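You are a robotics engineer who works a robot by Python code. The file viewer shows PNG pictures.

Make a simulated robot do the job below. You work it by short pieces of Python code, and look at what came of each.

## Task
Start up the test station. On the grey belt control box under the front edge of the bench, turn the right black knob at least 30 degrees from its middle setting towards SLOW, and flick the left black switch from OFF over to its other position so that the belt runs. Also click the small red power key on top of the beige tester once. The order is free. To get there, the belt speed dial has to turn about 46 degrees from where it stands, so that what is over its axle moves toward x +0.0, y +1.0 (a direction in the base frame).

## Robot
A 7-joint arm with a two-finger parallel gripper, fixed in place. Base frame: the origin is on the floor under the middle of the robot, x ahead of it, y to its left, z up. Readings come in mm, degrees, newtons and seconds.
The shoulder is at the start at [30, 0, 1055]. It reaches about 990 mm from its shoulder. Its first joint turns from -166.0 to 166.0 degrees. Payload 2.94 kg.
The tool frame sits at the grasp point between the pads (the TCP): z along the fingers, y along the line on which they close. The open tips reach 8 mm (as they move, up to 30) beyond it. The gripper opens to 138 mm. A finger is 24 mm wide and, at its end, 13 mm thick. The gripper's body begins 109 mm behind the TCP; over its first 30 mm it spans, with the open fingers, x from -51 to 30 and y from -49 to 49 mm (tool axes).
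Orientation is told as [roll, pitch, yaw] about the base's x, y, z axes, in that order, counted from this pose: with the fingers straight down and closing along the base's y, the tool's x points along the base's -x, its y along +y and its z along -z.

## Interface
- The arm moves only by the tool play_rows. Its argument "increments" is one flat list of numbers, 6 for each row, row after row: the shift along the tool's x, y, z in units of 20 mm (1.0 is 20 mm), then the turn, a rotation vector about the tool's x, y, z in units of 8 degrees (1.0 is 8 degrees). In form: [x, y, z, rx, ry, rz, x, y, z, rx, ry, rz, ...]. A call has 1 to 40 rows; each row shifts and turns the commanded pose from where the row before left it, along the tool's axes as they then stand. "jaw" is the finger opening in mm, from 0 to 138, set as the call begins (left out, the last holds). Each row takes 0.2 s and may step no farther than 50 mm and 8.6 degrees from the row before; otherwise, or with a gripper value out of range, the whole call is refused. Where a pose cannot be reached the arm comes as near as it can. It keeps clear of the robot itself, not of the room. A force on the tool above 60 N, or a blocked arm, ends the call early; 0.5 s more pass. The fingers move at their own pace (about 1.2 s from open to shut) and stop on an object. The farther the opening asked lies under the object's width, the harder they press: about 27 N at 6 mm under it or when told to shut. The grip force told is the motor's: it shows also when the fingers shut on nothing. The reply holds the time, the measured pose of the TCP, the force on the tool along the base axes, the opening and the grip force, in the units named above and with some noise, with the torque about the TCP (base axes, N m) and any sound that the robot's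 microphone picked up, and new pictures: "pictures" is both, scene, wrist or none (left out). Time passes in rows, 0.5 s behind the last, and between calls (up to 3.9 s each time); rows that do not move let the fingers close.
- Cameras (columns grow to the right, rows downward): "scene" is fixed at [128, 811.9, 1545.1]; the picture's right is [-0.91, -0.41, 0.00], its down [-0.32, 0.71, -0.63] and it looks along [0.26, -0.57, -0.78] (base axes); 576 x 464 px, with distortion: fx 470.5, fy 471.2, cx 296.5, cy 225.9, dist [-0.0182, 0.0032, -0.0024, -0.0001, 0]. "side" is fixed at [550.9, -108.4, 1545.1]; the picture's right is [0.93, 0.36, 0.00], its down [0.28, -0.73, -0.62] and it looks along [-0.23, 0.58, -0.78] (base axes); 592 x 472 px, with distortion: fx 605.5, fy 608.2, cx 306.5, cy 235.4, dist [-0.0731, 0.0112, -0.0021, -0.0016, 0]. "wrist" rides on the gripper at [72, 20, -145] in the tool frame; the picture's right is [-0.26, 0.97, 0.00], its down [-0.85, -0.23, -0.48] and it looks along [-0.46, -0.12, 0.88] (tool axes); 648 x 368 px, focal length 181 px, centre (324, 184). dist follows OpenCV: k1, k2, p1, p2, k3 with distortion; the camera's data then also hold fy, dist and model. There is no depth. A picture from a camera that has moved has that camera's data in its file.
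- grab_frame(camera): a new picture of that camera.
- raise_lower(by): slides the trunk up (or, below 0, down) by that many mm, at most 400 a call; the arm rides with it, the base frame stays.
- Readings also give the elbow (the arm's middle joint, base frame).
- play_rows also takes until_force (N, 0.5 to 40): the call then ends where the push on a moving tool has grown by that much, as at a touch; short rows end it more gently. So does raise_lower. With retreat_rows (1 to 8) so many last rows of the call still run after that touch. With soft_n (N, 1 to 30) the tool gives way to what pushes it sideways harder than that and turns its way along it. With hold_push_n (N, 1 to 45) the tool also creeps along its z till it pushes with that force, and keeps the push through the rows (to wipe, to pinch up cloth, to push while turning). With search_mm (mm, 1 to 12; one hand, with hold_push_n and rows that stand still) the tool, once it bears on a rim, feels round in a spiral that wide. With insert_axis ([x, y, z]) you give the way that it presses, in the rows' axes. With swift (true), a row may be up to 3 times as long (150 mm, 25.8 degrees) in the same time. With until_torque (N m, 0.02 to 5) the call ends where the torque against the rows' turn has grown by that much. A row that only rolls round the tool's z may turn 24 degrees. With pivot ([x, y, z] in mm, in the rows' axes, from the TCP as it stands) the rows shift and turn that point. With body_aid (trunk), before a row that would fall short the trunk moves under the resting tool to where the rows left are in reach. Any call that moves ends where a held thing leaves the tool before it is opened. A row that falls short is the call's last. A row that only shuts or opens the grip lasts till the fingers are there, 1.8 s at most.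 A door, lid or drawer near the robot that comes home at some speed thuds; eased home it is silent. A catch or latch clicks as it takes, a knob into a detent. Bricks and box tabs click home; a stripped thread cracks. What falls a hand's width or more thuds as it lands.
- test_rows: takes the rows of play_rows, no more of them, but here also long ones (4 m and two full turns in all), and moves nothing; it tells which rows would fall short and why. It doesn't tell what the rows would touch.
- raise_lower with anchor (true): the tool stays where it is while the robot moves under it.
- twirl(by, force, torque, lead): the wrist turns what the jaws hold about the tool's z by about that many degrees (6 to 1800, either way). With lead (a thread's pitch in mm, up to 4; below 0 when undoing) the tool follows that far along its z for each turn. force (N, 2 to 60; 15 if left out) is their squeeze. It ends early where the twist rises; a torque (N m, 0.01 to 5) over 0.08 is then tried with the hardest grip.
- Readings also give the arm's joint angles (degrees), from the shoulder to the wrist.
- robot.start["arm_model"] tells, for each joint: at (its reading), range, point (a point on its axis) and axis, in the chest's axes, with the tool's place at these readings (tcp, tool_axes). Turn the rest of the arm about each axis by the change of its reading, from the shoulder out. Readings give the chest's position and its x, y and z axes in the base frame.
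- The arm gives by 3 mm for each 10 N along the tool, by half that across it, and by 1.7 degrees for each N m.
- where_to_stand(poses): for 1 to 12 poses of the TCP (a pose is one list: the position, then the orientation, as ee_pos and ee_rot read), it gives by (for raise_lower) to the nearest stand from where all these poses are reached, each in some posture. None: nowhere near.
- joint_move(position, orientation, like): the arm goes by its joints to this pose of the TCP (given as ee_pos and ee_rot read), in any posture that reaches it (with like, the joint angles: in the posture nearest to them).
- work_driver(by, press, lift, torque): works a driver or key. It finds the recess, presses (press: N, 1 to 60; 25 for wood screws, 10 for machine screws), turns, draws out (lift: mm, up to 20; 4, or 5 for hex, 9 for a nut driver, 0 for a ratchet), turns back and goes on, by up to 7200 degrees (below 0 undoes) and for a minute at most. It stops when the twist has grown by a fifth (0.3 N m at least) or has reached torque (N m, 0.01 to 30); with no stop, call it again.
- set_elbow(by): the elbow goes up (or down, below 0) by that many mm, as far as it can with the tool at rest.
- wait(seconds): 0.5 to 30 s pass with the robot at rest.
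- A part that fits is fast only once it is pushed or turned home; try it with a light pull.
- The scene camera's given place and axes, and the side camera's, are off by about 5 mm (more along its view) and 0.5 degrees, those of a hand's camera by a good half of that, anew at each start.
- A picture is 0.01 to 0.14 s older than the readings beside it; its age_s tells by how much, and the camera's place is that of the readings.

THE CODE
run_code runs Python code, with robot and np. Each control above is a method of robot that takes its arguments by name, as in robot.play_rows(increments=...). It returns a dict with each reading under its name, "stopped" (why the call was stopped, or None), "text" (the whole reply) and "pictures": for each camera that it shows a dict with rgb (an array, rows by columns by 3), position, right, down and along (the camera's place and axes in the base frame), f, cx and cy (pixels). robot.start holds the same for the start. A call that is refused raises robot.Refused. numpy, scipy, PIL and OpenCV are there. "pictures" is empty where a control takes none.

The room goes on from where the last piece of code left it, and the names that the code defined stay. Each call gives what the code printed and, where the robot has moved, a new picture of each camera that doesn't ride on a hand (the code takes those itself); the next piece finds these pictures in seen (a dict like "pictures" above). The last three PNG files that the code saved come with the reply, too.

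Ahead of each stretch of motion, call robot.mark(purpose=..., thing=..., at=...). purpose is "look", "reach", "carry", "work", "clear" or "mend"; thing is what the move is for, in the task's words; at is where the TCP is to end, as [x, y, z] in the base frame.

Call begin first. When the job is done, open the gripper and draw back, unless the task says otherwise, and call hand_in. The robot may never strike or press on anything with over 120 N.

Request:
begin()

```text
The code runs in /workdir/runs/start0.
time_s: 0.0
ee_pos: [315.0, 401.6, 1072.4]
ee_rot: [0.0, -0.1, 0.0]
force: [0.3, 0.6, 0.2]
torque: [0.03, -0.02, 0.0]
grip_width: 138.0
finger_force: 0.1
joint angles: [-63.6, 18.3, -11.7, 84.4, 3.7, 77.8, 51.6]
elbow: [98.6, 127.8, 1386.7]
trunk travel left (down, up): [-275.0, 179.0]
chest position: [-0.0, 0.1, 1054.2]
chest axes: [[1.0, -0.0002, 0.0], [0.0002, 1.0, 0.0], [0.0, 0.0, 1.0]]
at 0 s; pictures: scene, side
```

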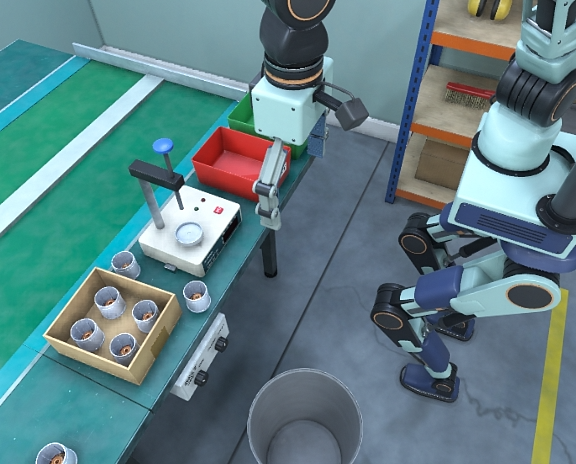

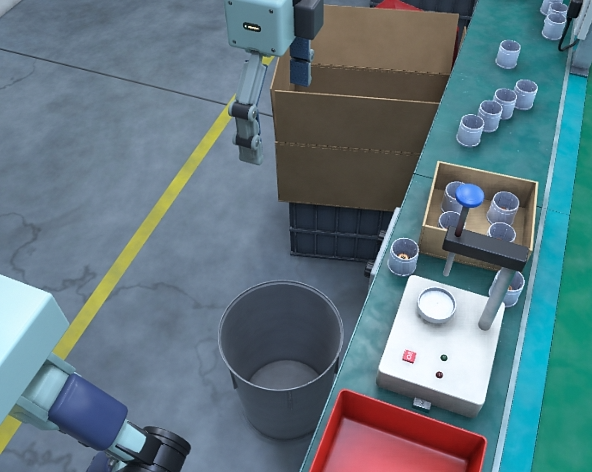

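```python
from PIL import Image
import cv2
print(robot.start.keys())
print(robot.start['text'])
print(robot.start['arm_model'])
P=robot.start['pictures']
for k,v in P.items():
    print(k,{a:b for a,b in v.items() if a!='rgb'})
def crop(pic,box,s,name):
    im=Image.fromarray(pic['rgb']).crop(box)
    im=im.resize((im.width*s,im.height*s),Image.BICUBIC); im.save(name)
w=robot.grab_frame(camera='wrist')
print(w['pictures'].keys())
W=w['pictures']['wrist']
print({a:b for a,b in W.items() if a!='rgb'})
crop(W,(0,0,648,368),2,'w0.png')
crop(P['scene'],(150,290,260,410),8,'s0.png')
crop(P['side'],(340,190,520,420),5,'d0.png')
```

```text
dict_keys(['stopped', 'text', 'time_s', 'ee_pos', 'ee_rot', 'force', 'torque', 'grip_width', 'finger_force', 'joint angles', 'elbow', 'trunk travel left (down, up)', 'chest position', 'chest axes', 'pictures', 'arm_model'])
time_s: 0.0
ee_pos: [315.0, 401.6, 1072.4]
ee_rot: [0.0, -0.1, 0.0]
force: [0.3, 0.6, 0.2]
torque: [0.03, -0.02, 0.0]
grip_width: 138.0
finger_force: 0.1
joint angles: [-63.6, 18.3, -11.7, 84.4, 3.7, 77.8, 51.6]
elbow: [98.6, 127.8, 1386.7]
trunk travel left (down, up): [-275.0, 179.0]
chest position: [-0.0, 0.1, 1054.2]
chest axes: [[1.0, -0.0002, 0.0], [0.0002, 1.0, 0.0], [0.0, 0.0, 1.0]]
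{'at': [-63.58, 18.25, -11.7, 84.36, 3.72, 77.75, 51.63], 'range': [[-164.0, 164.0], [-84.0, 118.0], [-147.0, 147.0], [2.0, 147.0], [-164.0, 164.0], [-115.0, 115.0], [-172.0, 172.0]], 'point': [[30.0, 0.0, -140.0], [30.0, 0.0, 0.0], [45.1, 30.3, 102.6], [100.6, 126.4, 331.4], [171.2, 219.3, 341.0], [315.5, 401.7, 290.6], [315.5, 401.7, 220.6]], 'axis': [[0.0, 0.0, -1.0], [-0.8955, 0.445, 0.0], [0.1394, 0.2805, 0.9497], [-0.7912, 0.6083, -0.0635], [0.6063, 0.7665, -0.212], [-0.7843, 0.6204, -0.0001], [0.0002, 0.0001, -1.0]], 'slides': [False, False, False, False, False, False, False], 'tcp': [315.5, 401.7, 18.6], 'tool_axes': [[-1.0, -0.0004, -0.0002], [-0.0004, 1.0, 0.0001], [0.0002, 0.0001, -1.0]]}
scene {'position': array([ 128. ,  811.9, 1545.1]), 'right': array([-0.9105, -0.4136,  0.    ]), 'down': array([-0.3215,  0.7077, -0.6291]), 'along': array([ 0.2602, -0.5728, -0.7773]), 'f': 470.5, 'cx': 296.5, 'cy': 225.9, 'fy': 471.2, 'dist': array([-0.0182,  0.0032, -0.0024, -0.0001,  0.    ]), 'model': 'radial', 'age_s': 0.046}
wrist {'position': array([ 242.7,  420. , 1217.6]), 'right': array([ 2.612e-01,  9.653e-01, -8.000e-04]), 'down': array([ 0.8492, -0.2294,  0.4756]), 'along': array([ 0.4589, -0.125 , -0.8796]), 'f': 181.1, 'cx': 324.0, 'cy': 184.0, 'age_s': 0.036}
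side {'position': array([ 550.9, -108.4, 1545.1]), 'right': array([0.9323, 0.3617, 0.    ]), 'down': array([ 0.2829, -0.7292, -0.6231]), 'along': array([-0.2254,  0.5809, -0.7821]), 'f': 605.5, 'cx': 306.5, 'cy': 235.4, 'fy': 608.2, 'dist': array([-0.0731,  0.0112, -0.0021, -0.0016,  0.    ]), 'model': 'radial', 'age_s': 0.035}
dict_keys(['wrist'])
{'position': array([ 242.7,  420. , 1217.6]), 'right': array([ 2.612e-01,  9.653e-01, -8.000e-04]), 'down': array([ 0.8492, -0.2294,  0.4756]), 'along': array([ 0.4589, -0.125 , -0.8796]), 'f': 181.1, 'cx': 324.0, 'cy': 184.0, 'age_s': 0.036}
at 0 s; pictures: w0.png, s0.png, d0.png
```

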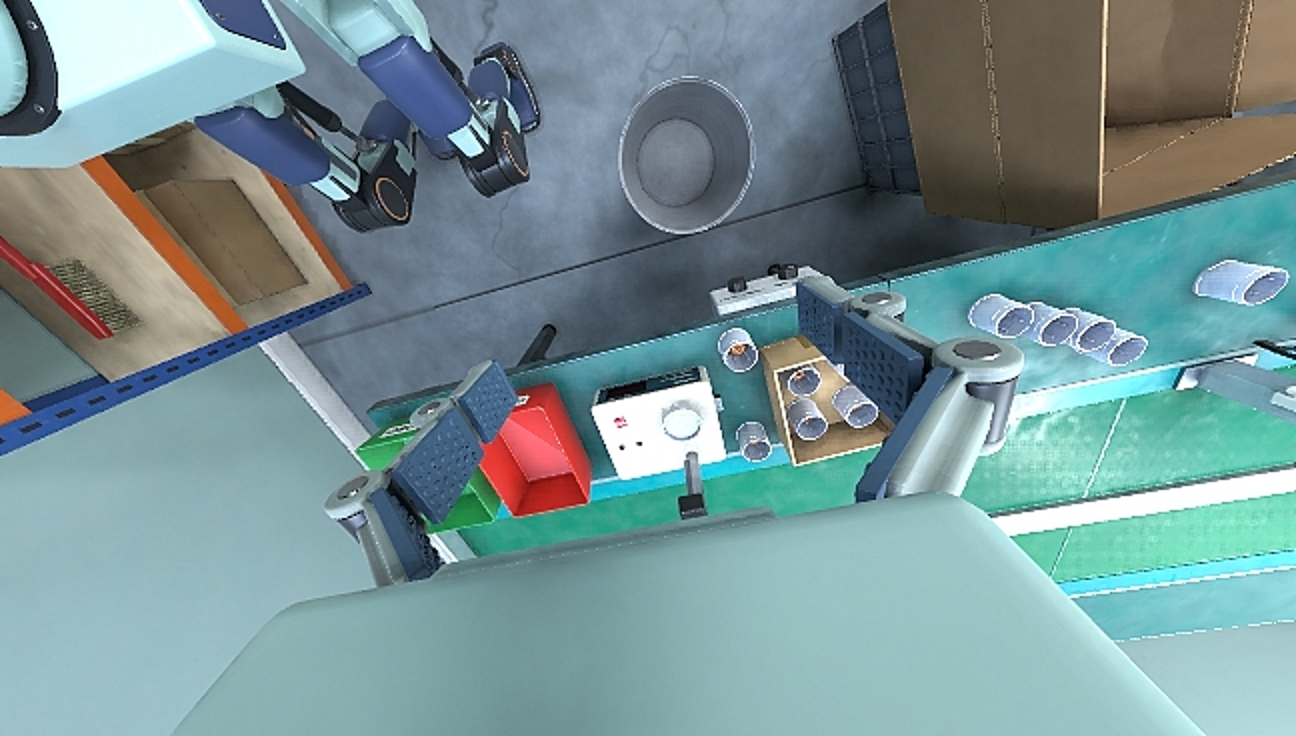

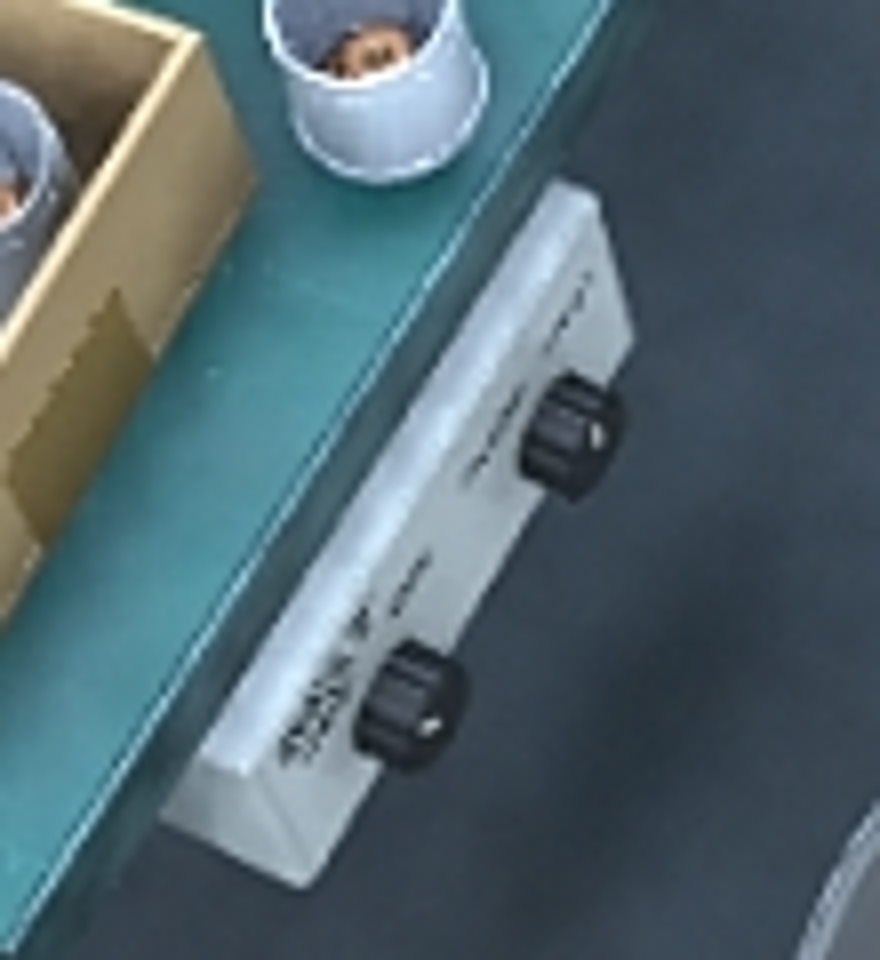

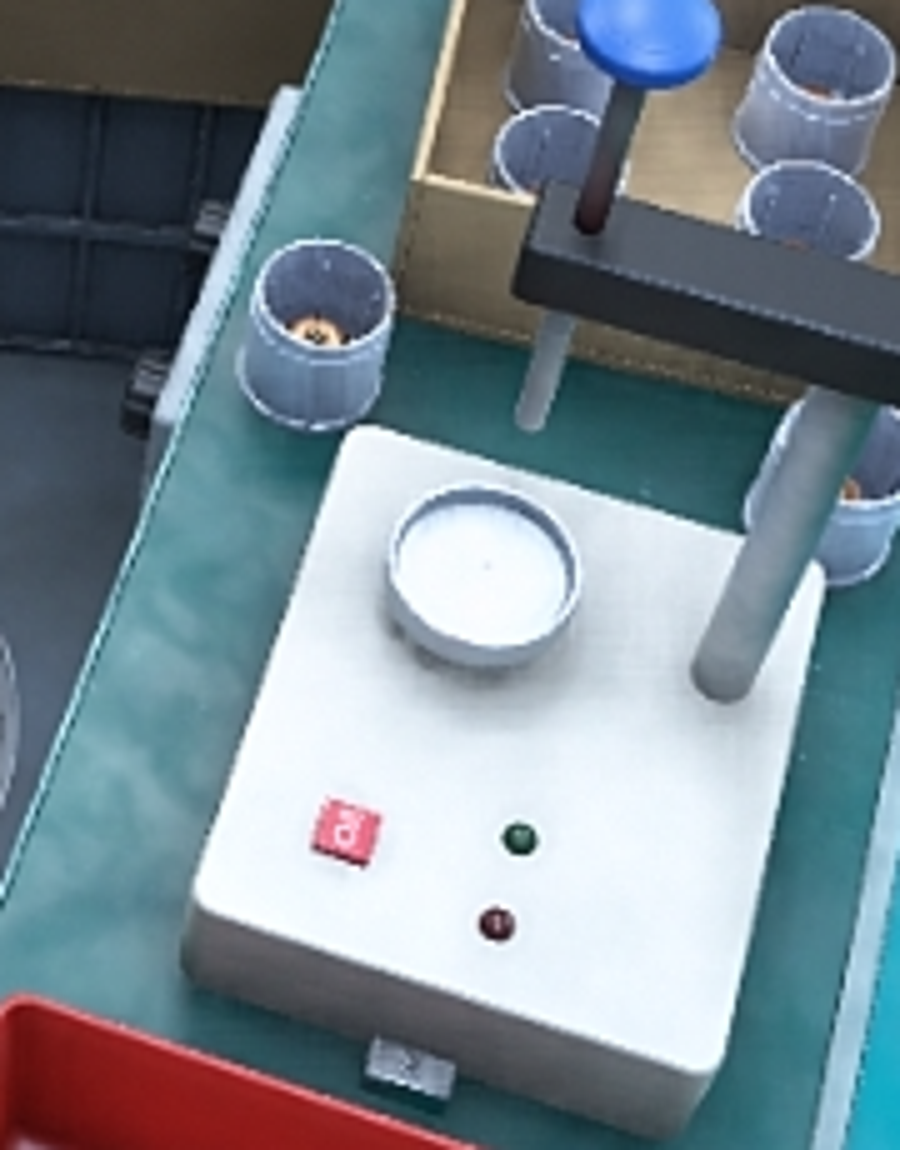

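```python
def ray(pic,u,v):
    K=np.array([[pic['f'],0,pic['cx']],[0,pic.get('fy',pic['f']),pic['cy']],[0,0,1.]])
    d=np.array(pic.get('dist',np.zeros(5)),float)
    p=cv2.undistortPoints(np.array([[[u,v]]],float),K,d)[0,0]
    r=p[0]*pic['right']+p[1]*pic['down']+pic['along']
    return np.array(pic['position'],float), r/np.linalg.norm(r)
def tri(obs):
    A=np.zeros((3,3));b=np.zeros(3);rs=[]
    for pic,u,v in obs:
        o,r=ray(pic,u,v);M=np.eye(3)-np.outer(r,r);A+=M;b+=M@o;rs.append((o,M))
    x=np.linalg.solve(A,b)
    return np.round(x,1),[round(float(np.linalg.norm(M@(x-o))),1) for o,M in rs]
def proj(pic,X):
    X=np.atleast_2d(np.array(X,float))-pic['position']
    c=np.stack([X@pic['right'],X@pic['down'],X@pic['along']],1)
    K=np.array([[pic['f'],0,pic['cx']],[0,pic.get('fy',pic['f']),pic['cy']],[0,0,1.]])
    d=np.array(pic.get('dist',np.zeros(5)),float)
    return cv2.projectPoints(c,np.zeros(3),np.zeros(3),K,d)[0][:,0]
def onplane(pic,u,v,ax,val):
    o,r=ray(pic,u,v);t=(val-o[ax])/r[ax];return np.round(o+t*r,1)
def avg(cam,n=8):
    ps=[robot.grab_frame(camera=cam)['pictures'][cam] for i in range(n)]
    p=dict(ps[0]);p['rgb']=np.mean([q['rgb'] for q in ps],0).round().astype(np.uint8);return p
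crop(P['scene'],(130,170,260,290),8,'s1.png')
crop(W,(340,120,430,180),12,'w1.png')
crop(W,(285,170,375,250),12,'w2.png')
```

```text
at 0 s; pictures: s1.png, w1.png, w2.png
```

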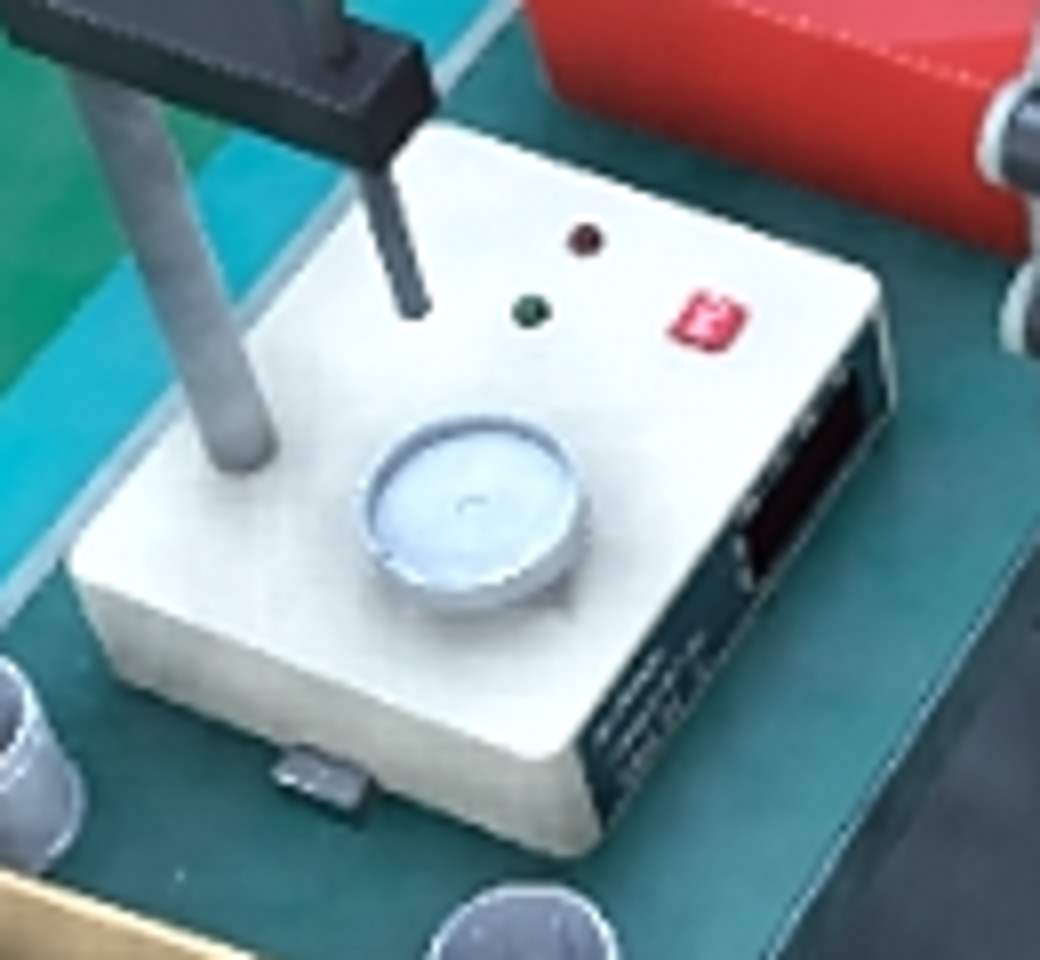

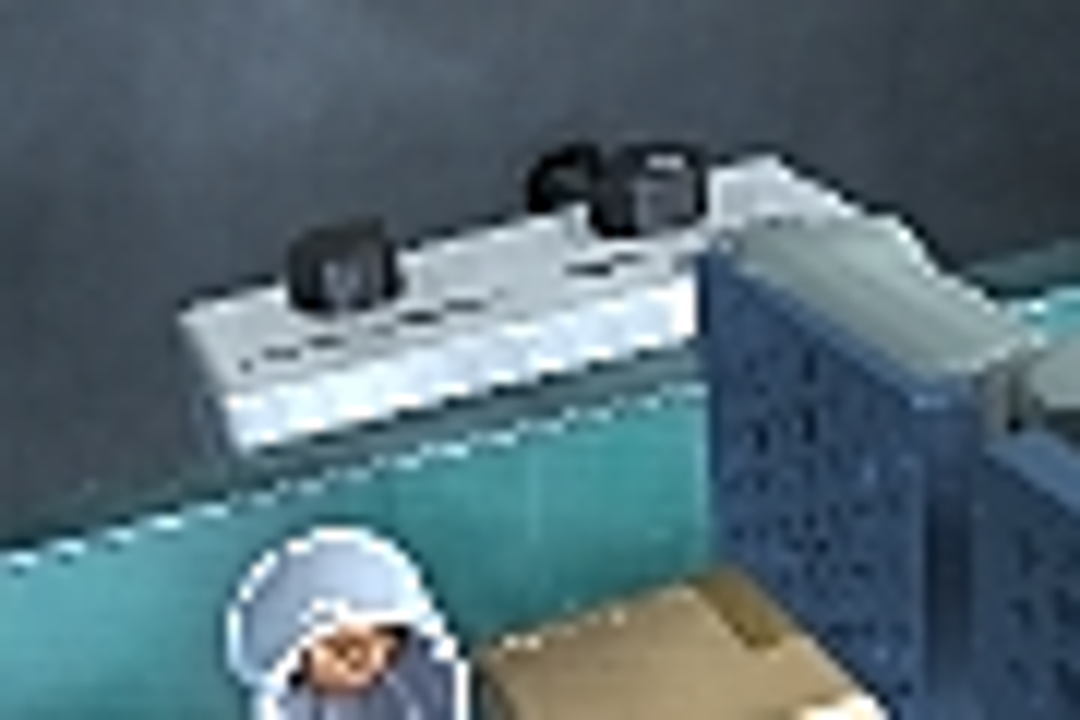

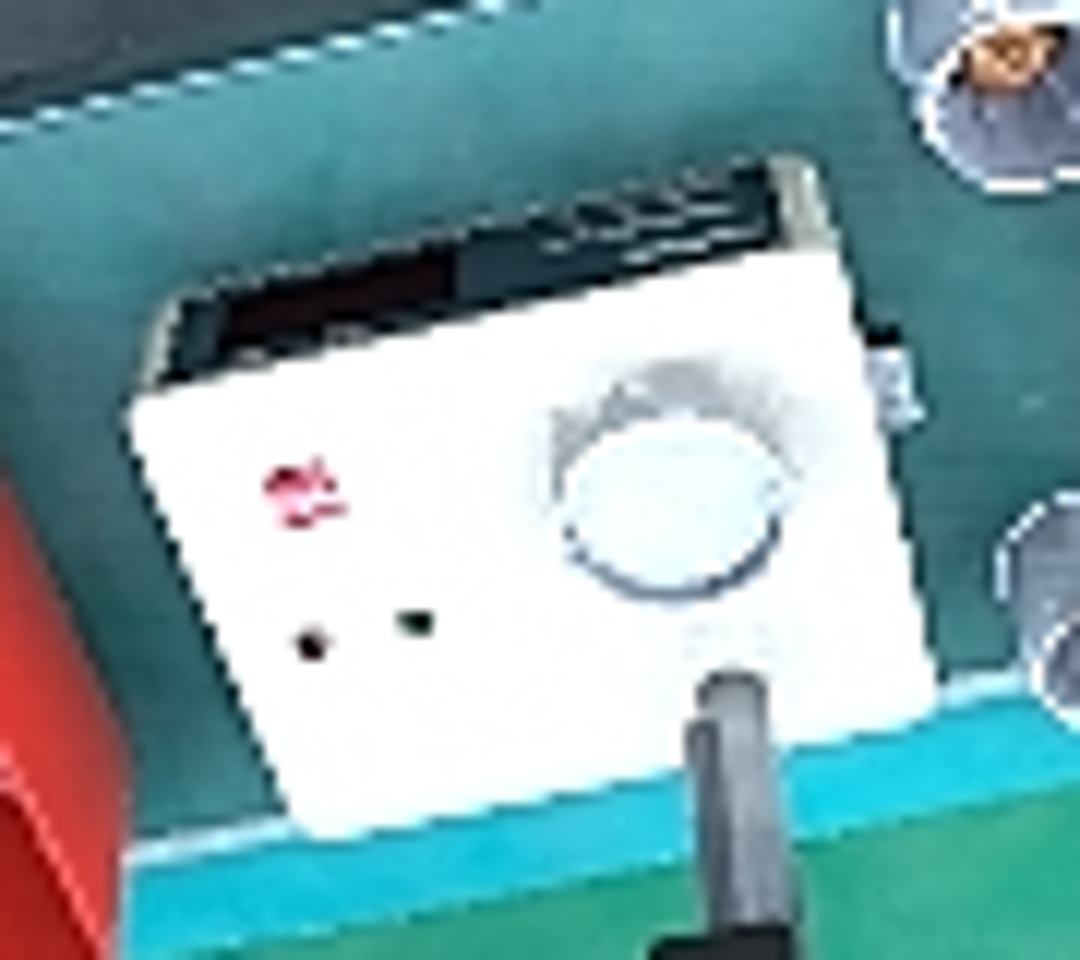

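```python
S=P['scene'];D=P['side']
s1=lambda x,y:(S,130+x/8,170+y/8)
s0=lambda x,y:(S,150+x/8,290+y/8)
d0=lambda x,y:(D,340+x/5,190+y/5)
w1=lambda x,y:(W,340+x/12,120+y/12)
w2=lambda x,y:(W,285+x/12,170+y/12)
print('key',tri([s1(709,319),d0(346,830),w2(303,495)]),tri([s1(709,319),d0(346,830)]))
print('green',tri([s1(531,312),d0(520,839),w2(415,621)]),tri([s1(531,312),d0(520,839)]))
print('red',tri([s1(586,240),d0(497,924),w2(311,644)]),tri([s1(586,240),d0(497,924)]))
print('dish',tri([s1(472,503),d0(486,567)]))
print('blue', tri([(S,163,145),(D,470,195)]))
print('box top front -y',tri([s0(597,197),d0(155,420),w1(222,402)]),tri([s0(597,197),w1(222,402)]))
print('box top front +y',tri([s0(243,775),d0(283,88)]))
print('box bot front -y',tri([s0(636,340),w1(180,318)]))
print('box bot front +y',tri([s0(308,888),w1(772,155)]))
print('knob R mid',tri([s0(573,437),w1(343,268)]),tri([s0(573,437),w1(343,268),d0(150,395)]))
print('knob L mid',tri([s0(412,706),w1(648,190)]))
print('mark L',tri([s0(431,723),w1(665,160)]))
for x,y in [(610,5),(300,470),(10,945)]:
    print([onplane(*s0(x,y),2,z) for z in (740,760,780)])
for x,y in [(335,5),(170,440),(5,890)]:
    print([onplane(*d0(x,y),2,z) for z in (740,760,780)])
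```

```text
key (array([540.2, 297.5, 802.2]), [4.1, 3.1, 5.3]) (array([541.7, 295.9, 806.3]), [1.4, 1.4])
green (array([585.6, 312.7, 800. ]), [3.6, 3.2, 4.9]) (array([586.8, 311.4, 803.9]), [1.5, 1.5])
red (array([585.6, 285.5, 800.4]), [3.8, 3.3, 5.0]) (array([586.8, 284.2, 804.5]), [1.7, 1.7])
dish (array([556.9, 381.5, 820.4]), [1.8, 1.8])
blue (array([ 556.7,  381.8, 1045.9]), [0.5, 0.5])
box top front -y (array([438.8, 468.5, 717.6]), [3.7, 3.5, 5.8]) (array([433. , 469.8, 728.3]), [3.6, 3.6])
box top front +y (array([441.2, 623.5, 719. ]), [1.0, 1.0])
box bot front -y (array([432.9, 470.5, 655.3]), [1.7, 1.7])
box bot front +y (array([432.5, 624.9, 654.1]), [3.3, 3.3])
knob R mid (array([423.6, 509.9, 681.7]), [3.1, 3.1]) (array([428.2, 509.3, 672.7]), [3.1, 5.1, 3.2])
knob L mid (array([423.5, 584.7, 682.8]), [3.2, 3.2])
mark L (array([415.6, 587.6, 688. ]), [3.2, 3.2])
[array([456.1, 426.5, 740. ]), array([448. , 436.1, 760. ]), array([439.8, 445.6, 780. ])]
[array([459.3, 562.9, 740. ]), array([451.1, 569.1, 760. ]), array([442.8, 575.3, 780. ])]
[array([456.9, 679.2, 740. ]), array([448.7, 682.5, 760. ]), array([440.6, 685.8, 780. ])]
[array([451.6, 650.7, 740. ]), array([454. , 631.8, 760. ]), array([456.5, 613. , 780. ])]
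[array([452.1, 447.4, 740. ]), array([454.5, 433.6, 760. ]), array([457. , 419.8, 780. ])]
[array([454.6, 278.8, 740. ]), array([456.9, 269.2, 760. ]), array([459.3, 259.6, 780. ])]
at 0 s; pictures: none, as the robot has not moved
```

```python
Sa=avg('scene',12);Da=avg('side',12)
def rect(pic,x,y0,y1,z0,z1,s,name):
    ys=np.arange(y1,y0,-1/s);zs=np.arange(z1,z0,-1/s)
    Y,Z=np.meshgrid(ys,zs);X=np.stack([np.full(Y.size,x),Y.ravel(),Z.ravel()],1)
    uv=proj(pic,X).reshape(*Y.shape,2).astype(np.float32)-0.5
    im=cv2.remap(pic['rgb'],uv[...,0],uv[...,1],cv2.INTER_CUBIC)
    Image.fromarray(im).save(name);return im
rect(Sa,439,455,640,630,740,6,'r0.png')
crop(Sa,(0,0,576,464),2,'sa.png');crop(Da,(0,0,592,472),2,'da.png')
print('bin rim centre',tri([(S,305,425),(D,281,336),(W,343,77)]))
print(onplane(S,249,425,2,350),onplane(S,362,425,2,350))
```

```text
bin rim centre (array([245.6, 497.1, 344.6]), [7.9, 9.9, 16.0])
[374.9 549.  350. ] [123.4 434.9 350. ]
at 0 s; pictures: r0.png, sa.png, da.png
```

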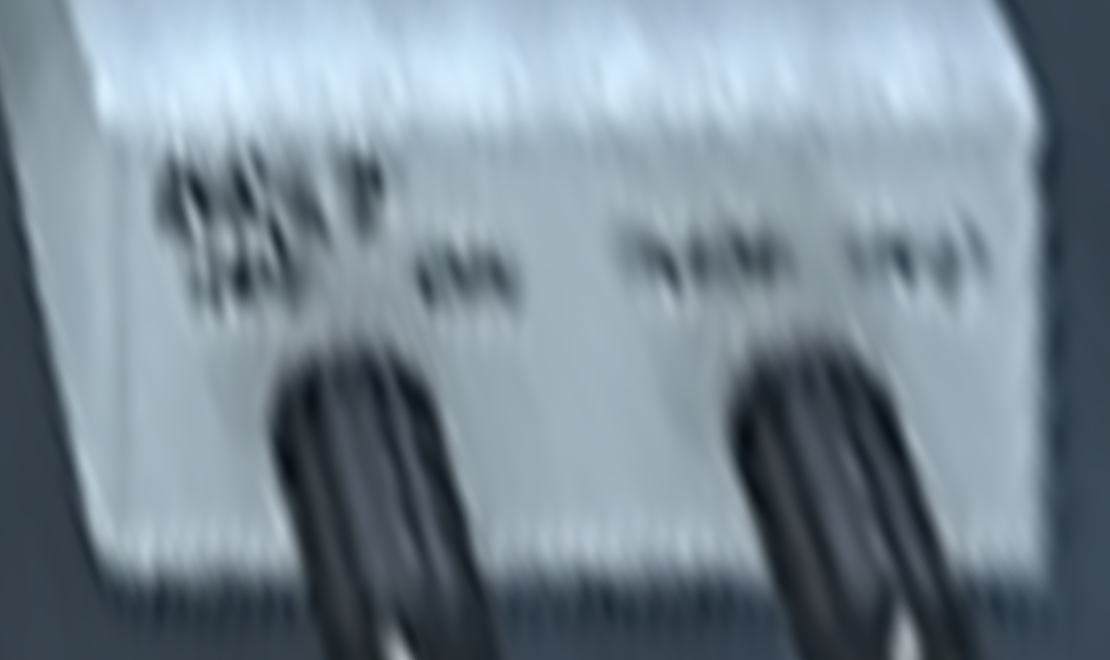

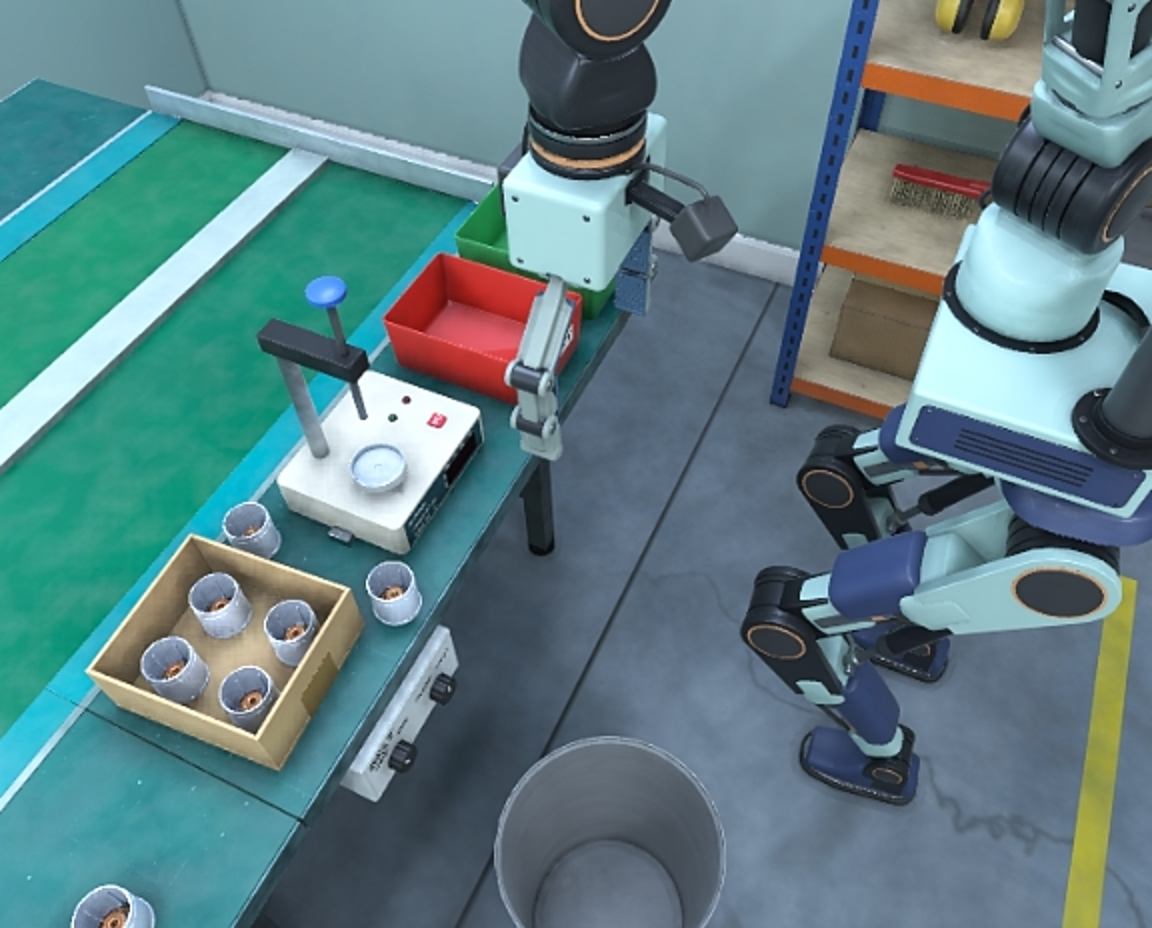

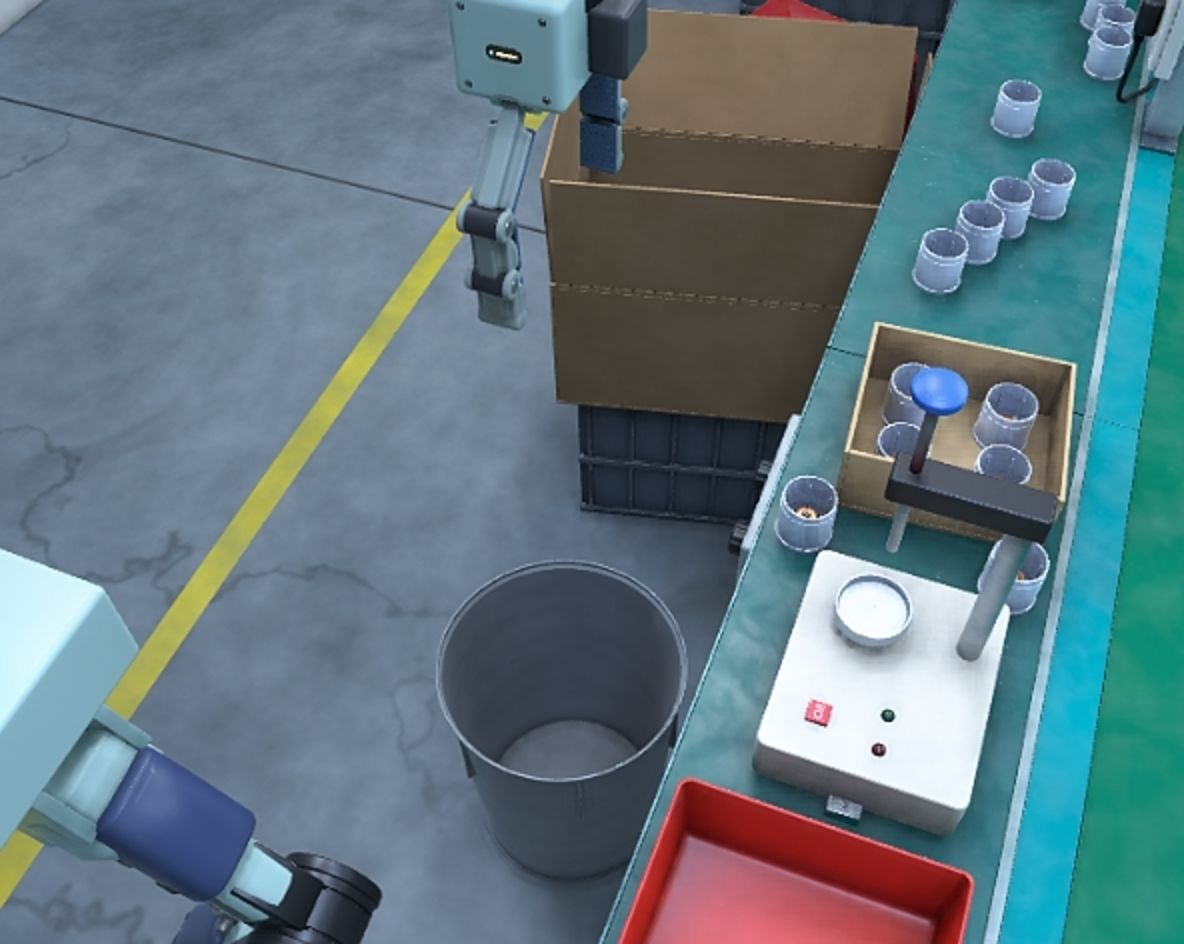

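```python
from scipy.spatial.transform import Rotation as Rot, Slerp
from scipy.interpolate import CubicSpline, PchipInterpolator
R0=np.diag([-1.,1,-1])
def Rof(rpy): return Rot.from_euler('xyz',rpy,degrees=True).as_matrix()@R0
def rpyof(R): return Rot.from_matrix(R@R0.T).as_euler('xyz',degrees=True)
def rows_from(p0,Ra,poses):
    out=[];p=np.array(p0,float);R=Ra
    for q,Q in poses:
        d=R.T@(np.array(q)-p)/20; w=np.degrees(Rot.from_matrix(R.T@Q).as_rotvec())/8
        out+=list(d)+list(w);p=np.array(q,float);R=Q
    return [float(x) for x in out]
def bez(pts,t):
    pts=[np.array(p,float) for p in pts]
    while len(pts)>1: pts=[(1-t)*a+t*b for a,b in zip(pts[:-1],pts[1:])]
    return pts[0]
def ease(t): return 0.5*t+0.5*(3*t*t-2*t**3)
def path(pts,Ra,Rb,n,r0=0,r1=1):
    sl=Slerp([0,1],Rot.from_matrix([Ra,Rb]))
    tt=np.linspace(0,1,400);pp=np.array([bez(pts,t) for t in tt]);s=np.r_[0,np.cumsum(np.linalg.norm(np.diff(pp,axis=0),axis=1))]
    out=[]
    for i in range(1,n+1):
        e=ease(i/n); t=np.interp(e*s[-1],s,tt) if s[-1]>1e-6 else e
        out.append((bez(pts,t),sl(np.clip((e-r0)/(r1-r0),0,1)).as_matrix()))
    return out
def show(r):
    print(r['text'])
def Rfront(roll):  # fingers along +x; roll>0 clockwise seen from the robot
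    return Rot.from_rotvec([np.radians(roll),0,0]).as_matrix()@Rof([0,-90,0])
print(Rfront(0).round(2))
poses=[[541,296,835,0,0,0]]
for y,r in [(505,0),(505,-46),(581,-46),(581,45)]:
    for x in (350,405):
        poses.append([x,y,672]+[float(a) for a in rpyof(Rfront(r))])
print(np.round(poses))
print(robot.where_to_stand(poses=poses)['text'])
st=robot.start
pa=path([st['ee_pos'],[400,296,1030],[541,296,990],[541,296,880]],Rof(st['ee_rot']),Rof([0,0,0]),12)
print(np.round([p for p,_ in pa]))
rows=rows_from(st['ee_pos'],Rof(st['ee_rot']),pa)
print(robot.test_rows(increments=rows)['text'])
pb=path([[541,296,880],[480,296,930],[300,380,900],[280,505,680],[345,505,672]],Rof([0,0,0]),Rfront(0),18)
pc=[([405,505,672],Rfront(0)),([405,505,672],Rfront(-46)),([365,505,672],Rfront(-46)),([365,581,672],Rfront(-46)),([405,581,672],Rfront(-46)),([405,581,672],Rfront(45)),([345,581,672],Rfront(45))]
print(robot.test_rows(increments=rows_from(st['ee_pos'],Rof(st['ee_rot']),pa+pb+pc))['text'])
```

```text
[[-0.  0.  1.]
 [ 0.  1.  0.]
 [-1.  0. -0.]]
solution.py:74: UserWarning: Gimbal lock detected. Setting third angle to zero since it is not possible to uniquely determine all angles.
[[541. 296. 835.   0.   0.   0.]
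 [350. 505. 672.   0. -90.   0.]
 [405. 505. 672.   0. -90.   0.]
 [350. 505. 672. -90. -44.  90.]
 [405. 505. 672. -90. -44.  90.]
 [350. 581. 672. -90. -44.  90.]
 [405. 581. 672. -90. -44.  90.]
 [350. 581. 672.  90. -45. -90.]
 [405. 581. 672.  90. -45. -90.]]
by: -200.0
[[ 326.  389. 1067.]
 [ 342.  373. 1060.]
 [ 363.  356. 1050.]
 [ 388.  340. 1039.]
 [ 416.  325. 1026.]
 [ 445.  314. 1010.]
 [ 475.  305.  992.]
 [ 501.  300.  970.]
 [ 521.  297.  946.]
 [ 534.  296.  920.]
 [ 540.  296.  898.]
 [ 541.  296.  880.]]
every row is in reach
would fall short: row 37 (row 37: the arm would meet the robot's body; short by 58.0 mm and 2.0 degrees; another posture of the arm reaches the last pose; with body_aid the robot looks for a place from which the rows are in reach)
at 0 s; pictures: scene, side
```

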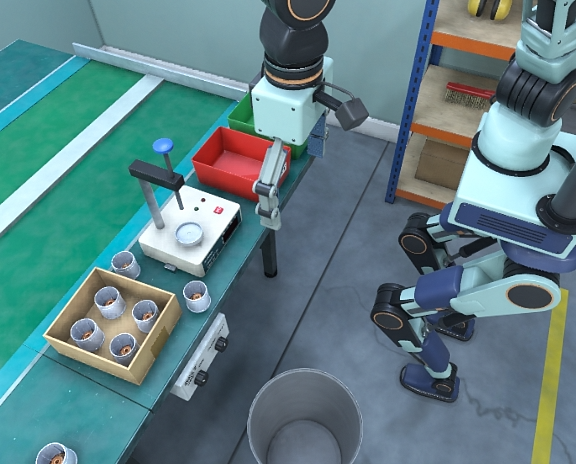

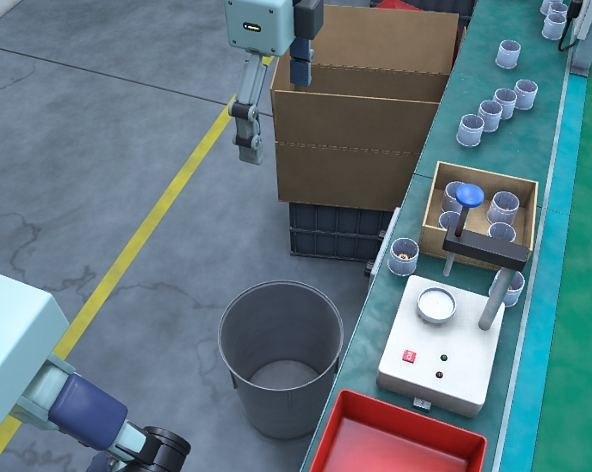

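```python
import warnings;warnings.filterwarnings('ignore')
robot.mark(purpose='reach',thing='small red power key on the tester',at=[541,296,868])
r=robot.raise_lower(by=-200);show(r)
pa=path([r['ee_pos'],[400,310,885],[520,296,890],[541,296,868]],Rof(r['ee_rot']),Rof([0,0,0]),10)
print(np.round([p for p,_ in pa]))
pb=path([[541,296,868],[480,296,900],[300,380,880],[280,505,680],[345,505,672]],Rof([0,0,0]),Rfront(0),18)
print(robot.test_rows(increments=rows_from(r['ee_pos'],Rof(r['ee_rot']),pa+pb+pc))['text'])
W1=robot.grab_frame(camera='wrist')['pictures']['wrist'];crop(W1,(0,0,648,368),2,'w0.png')
```

```text
time_s: 3.0
ee_pos: [315.9, 401.8, 873.0]
ee_rot: [0.0, -0.1, 0.0]
force: [0.4, 0.9, 0.2]
torque: [0.03, 0.01, 0.0]
grip_width: 138.0
finger_force: 0.1
joint angles: [-63.8, 18.3, -12.0, 84.5, 3.8, 77.6, 51.5]
elbow: [100.5, 127.0, 1189.0]
trunk travel left (down, up): [-75.0, 379.0]
chest position: [-0.4, 0.4, 857.1]
chest axes: [[1.0, 0.0, 0.0], [0.0, 1.0, 0.0], [0.0, 0.0, 1.0]]
[[327. 390. 875.]
 [344. 375. 877.]
 [366. 358. 879.]
 [391. 342. 881.]
 [420. 327. 883.]
 [449. 315. 883.]
 [478. 306. 883.]
 [505. 300. 880.]
 [527. 297. 876.]
 [541. 296. 868.]]
would fall short: row 35 (row 35: joint 6, 7 at its end (1 is at the shoulder); short by 20.0 mm and 0.0 degrees; another posture of the arm reaches the last pose; with body_aid the robot looks for a place from which the rows are in reach)
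at 3 s; pictures: scene, side, w0.png
```

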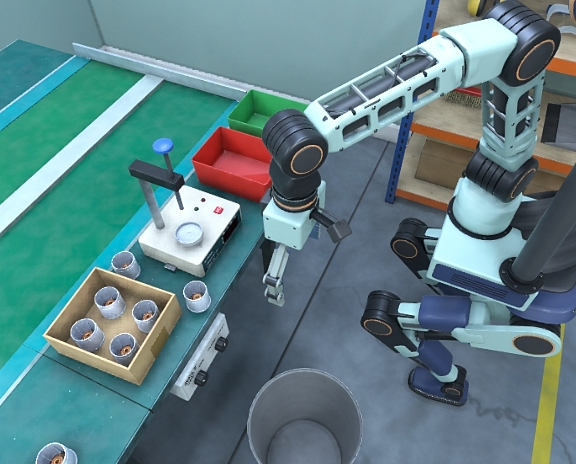

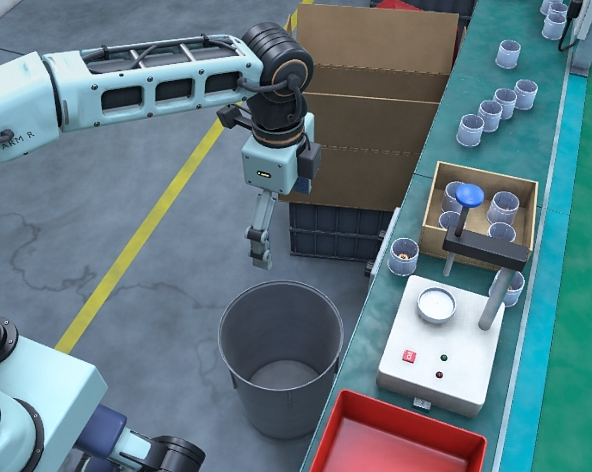

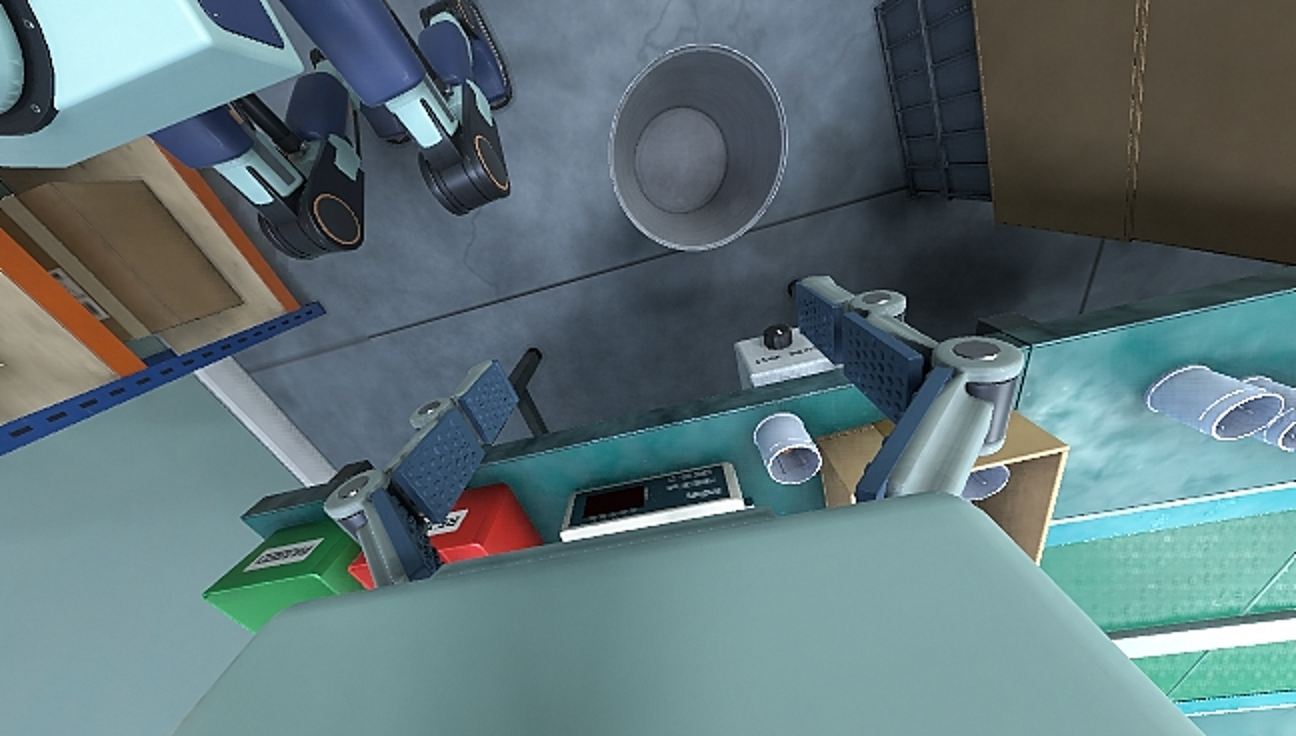

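```python
r=robot.play_rows(increments=rows_from(r['ee_pos'],Rof(r['ee_rot']),pa),jaw=0,pictures='wrist');show(r)
W2=avg('wrist',4);crop(W2,(0,0,648,368),2,'w0.png')
Sb=avg('scene',4);Db=avg('side',4)
crop(Sb,(170,140,270,240),8,'s1.png');crop(Db,(360,280,470,390),8,'d0.png')
```

```text
time_s: 5.5
ee_pos: [540.7, 292.4, 867.8]
ee_rot: [-0.2, 0.1, 0.1]
force: [0.1, -0.3, 0.5]
torque: [0.01, -0.01, 0.01]
grip_width: 0.0
finger_force: 22.0
joint angles: [-38.0, 36.5, -15.6, 57.9, 9.1, 86.9, 24.7]
elbow: [224.7, 142.8, 1123.8]
joints allow a turn about the tool's z of: [160.0, -210.0]
trunk travel left (down, up): [-75.0, 379.0]
chest position: [-0.5, 0.4, 857.1]
chest axes: [[1.0, 0.0, 0.0002], [0.0, 1.0, 0.0001], [-0.0002, -0.0001, 1.0]]
at 5 s; pictures: scene, side, w0.png, s1.png, d0.png
```

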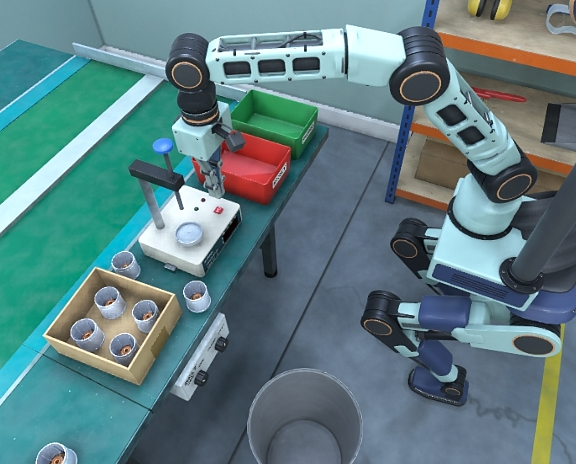

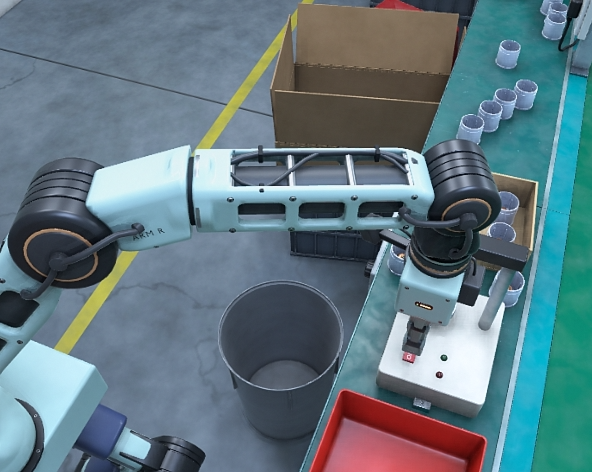

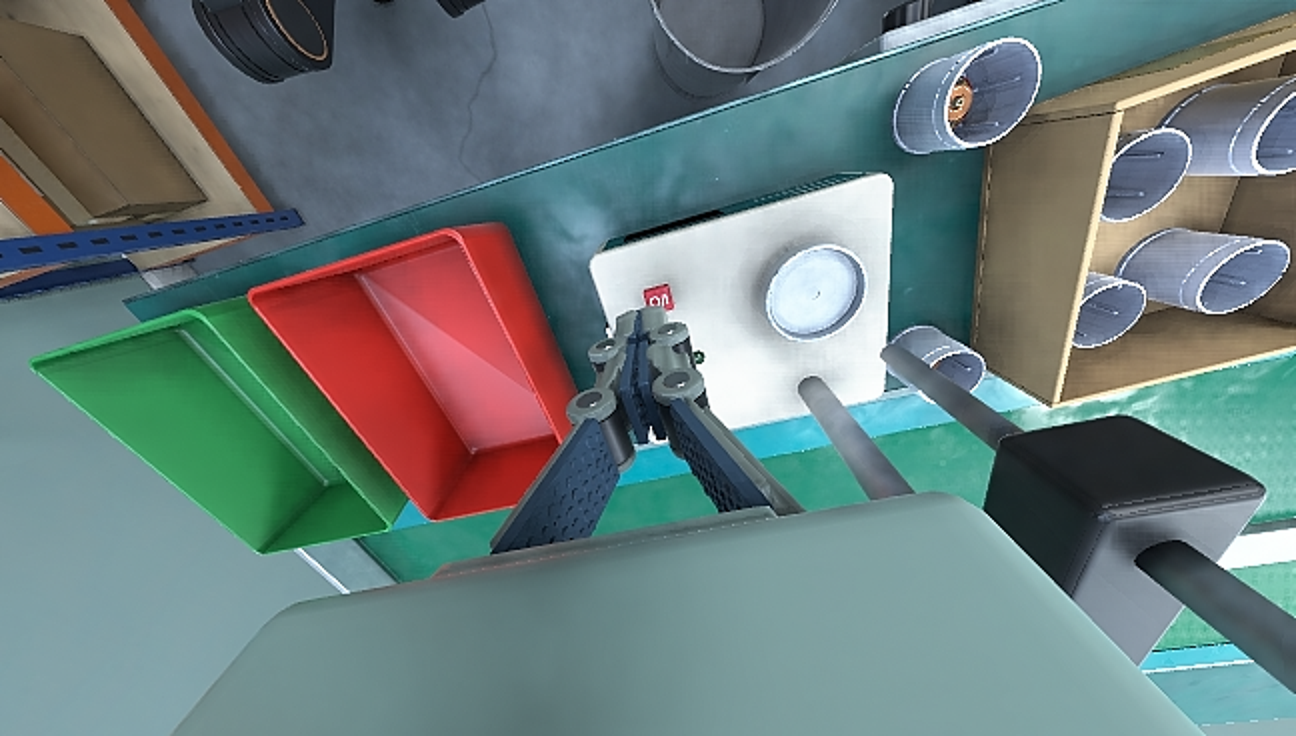

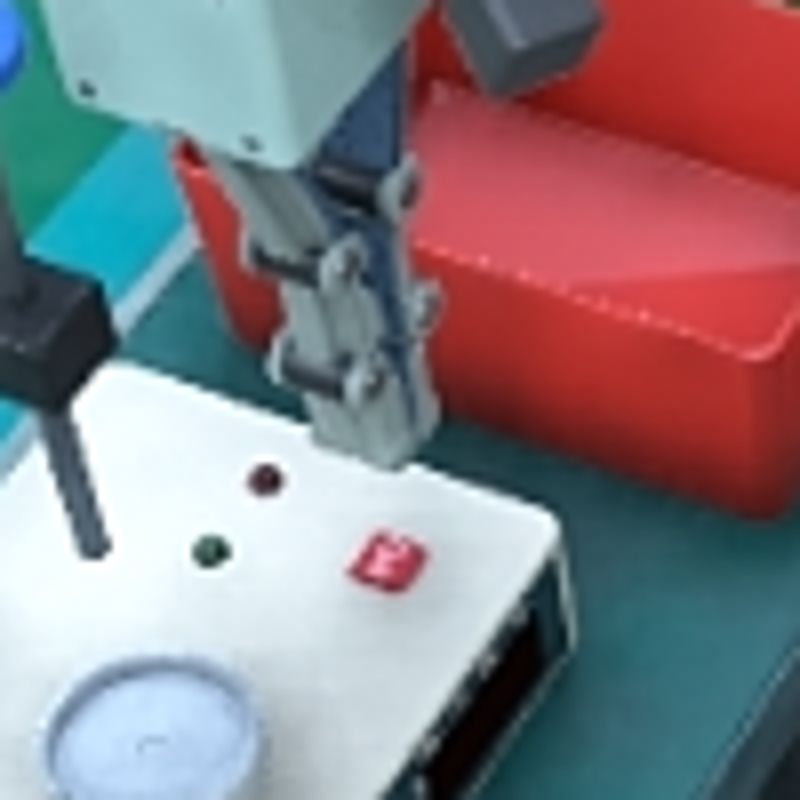

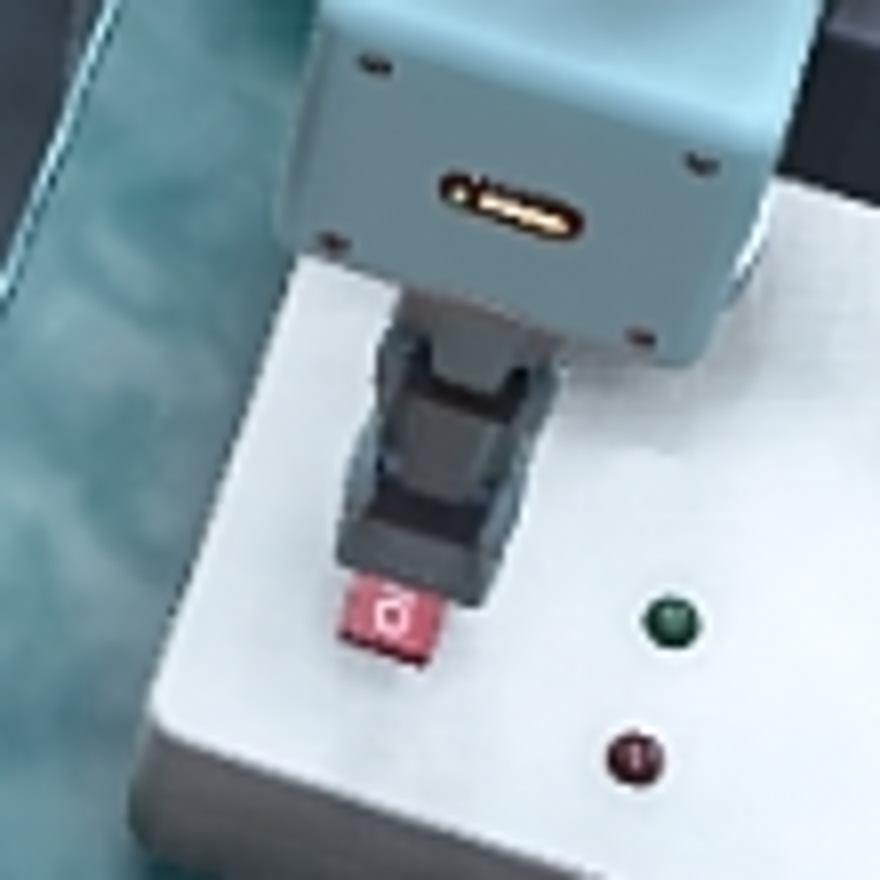

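```python
g=robot.grab_frame(camera='wrist');print(g['text'])
print(W2['position'])
crop(W2,(295,125,365,195),14,'w2.png')
print('key',tri([(W2,658.5/2,298/2),s1(709,319),d0(346,830)]), onplane(W2,658.5/2,298/2,2,805))
print('dish',tri([(W2,815/2,294/2),s1(472,503),d0(486,567)]))
# finger tip corners
print('tip -x,+y',tri([(Sb,170+398/8,140+468/8),(W2,666/2,306/2)]))
print('tip -x,-y',tri([(Sb,170+441/8,140+422/8),(Db,360+337/8,280+560/8),(W2,616/2,319/2)]))
```

```text
taken
[ 468.8  312.3 1013. ]
key (array([539. , 297.9, 804.9]), [5.9, 3.0, 4.1]) [533.3 300.4 805. ]
dish (array([554.2, 383.1, 819.6]), [5.2, 2.2, 4.2])
tip -x,+y (array([522.1, 306.2, 859.7]), [1.3, 1.3])
tip -x,-y (array([529.3, 279.3, 845.4]), [1.4, 3.4, 3.5])
at 5 s; pictures: w2.png
```

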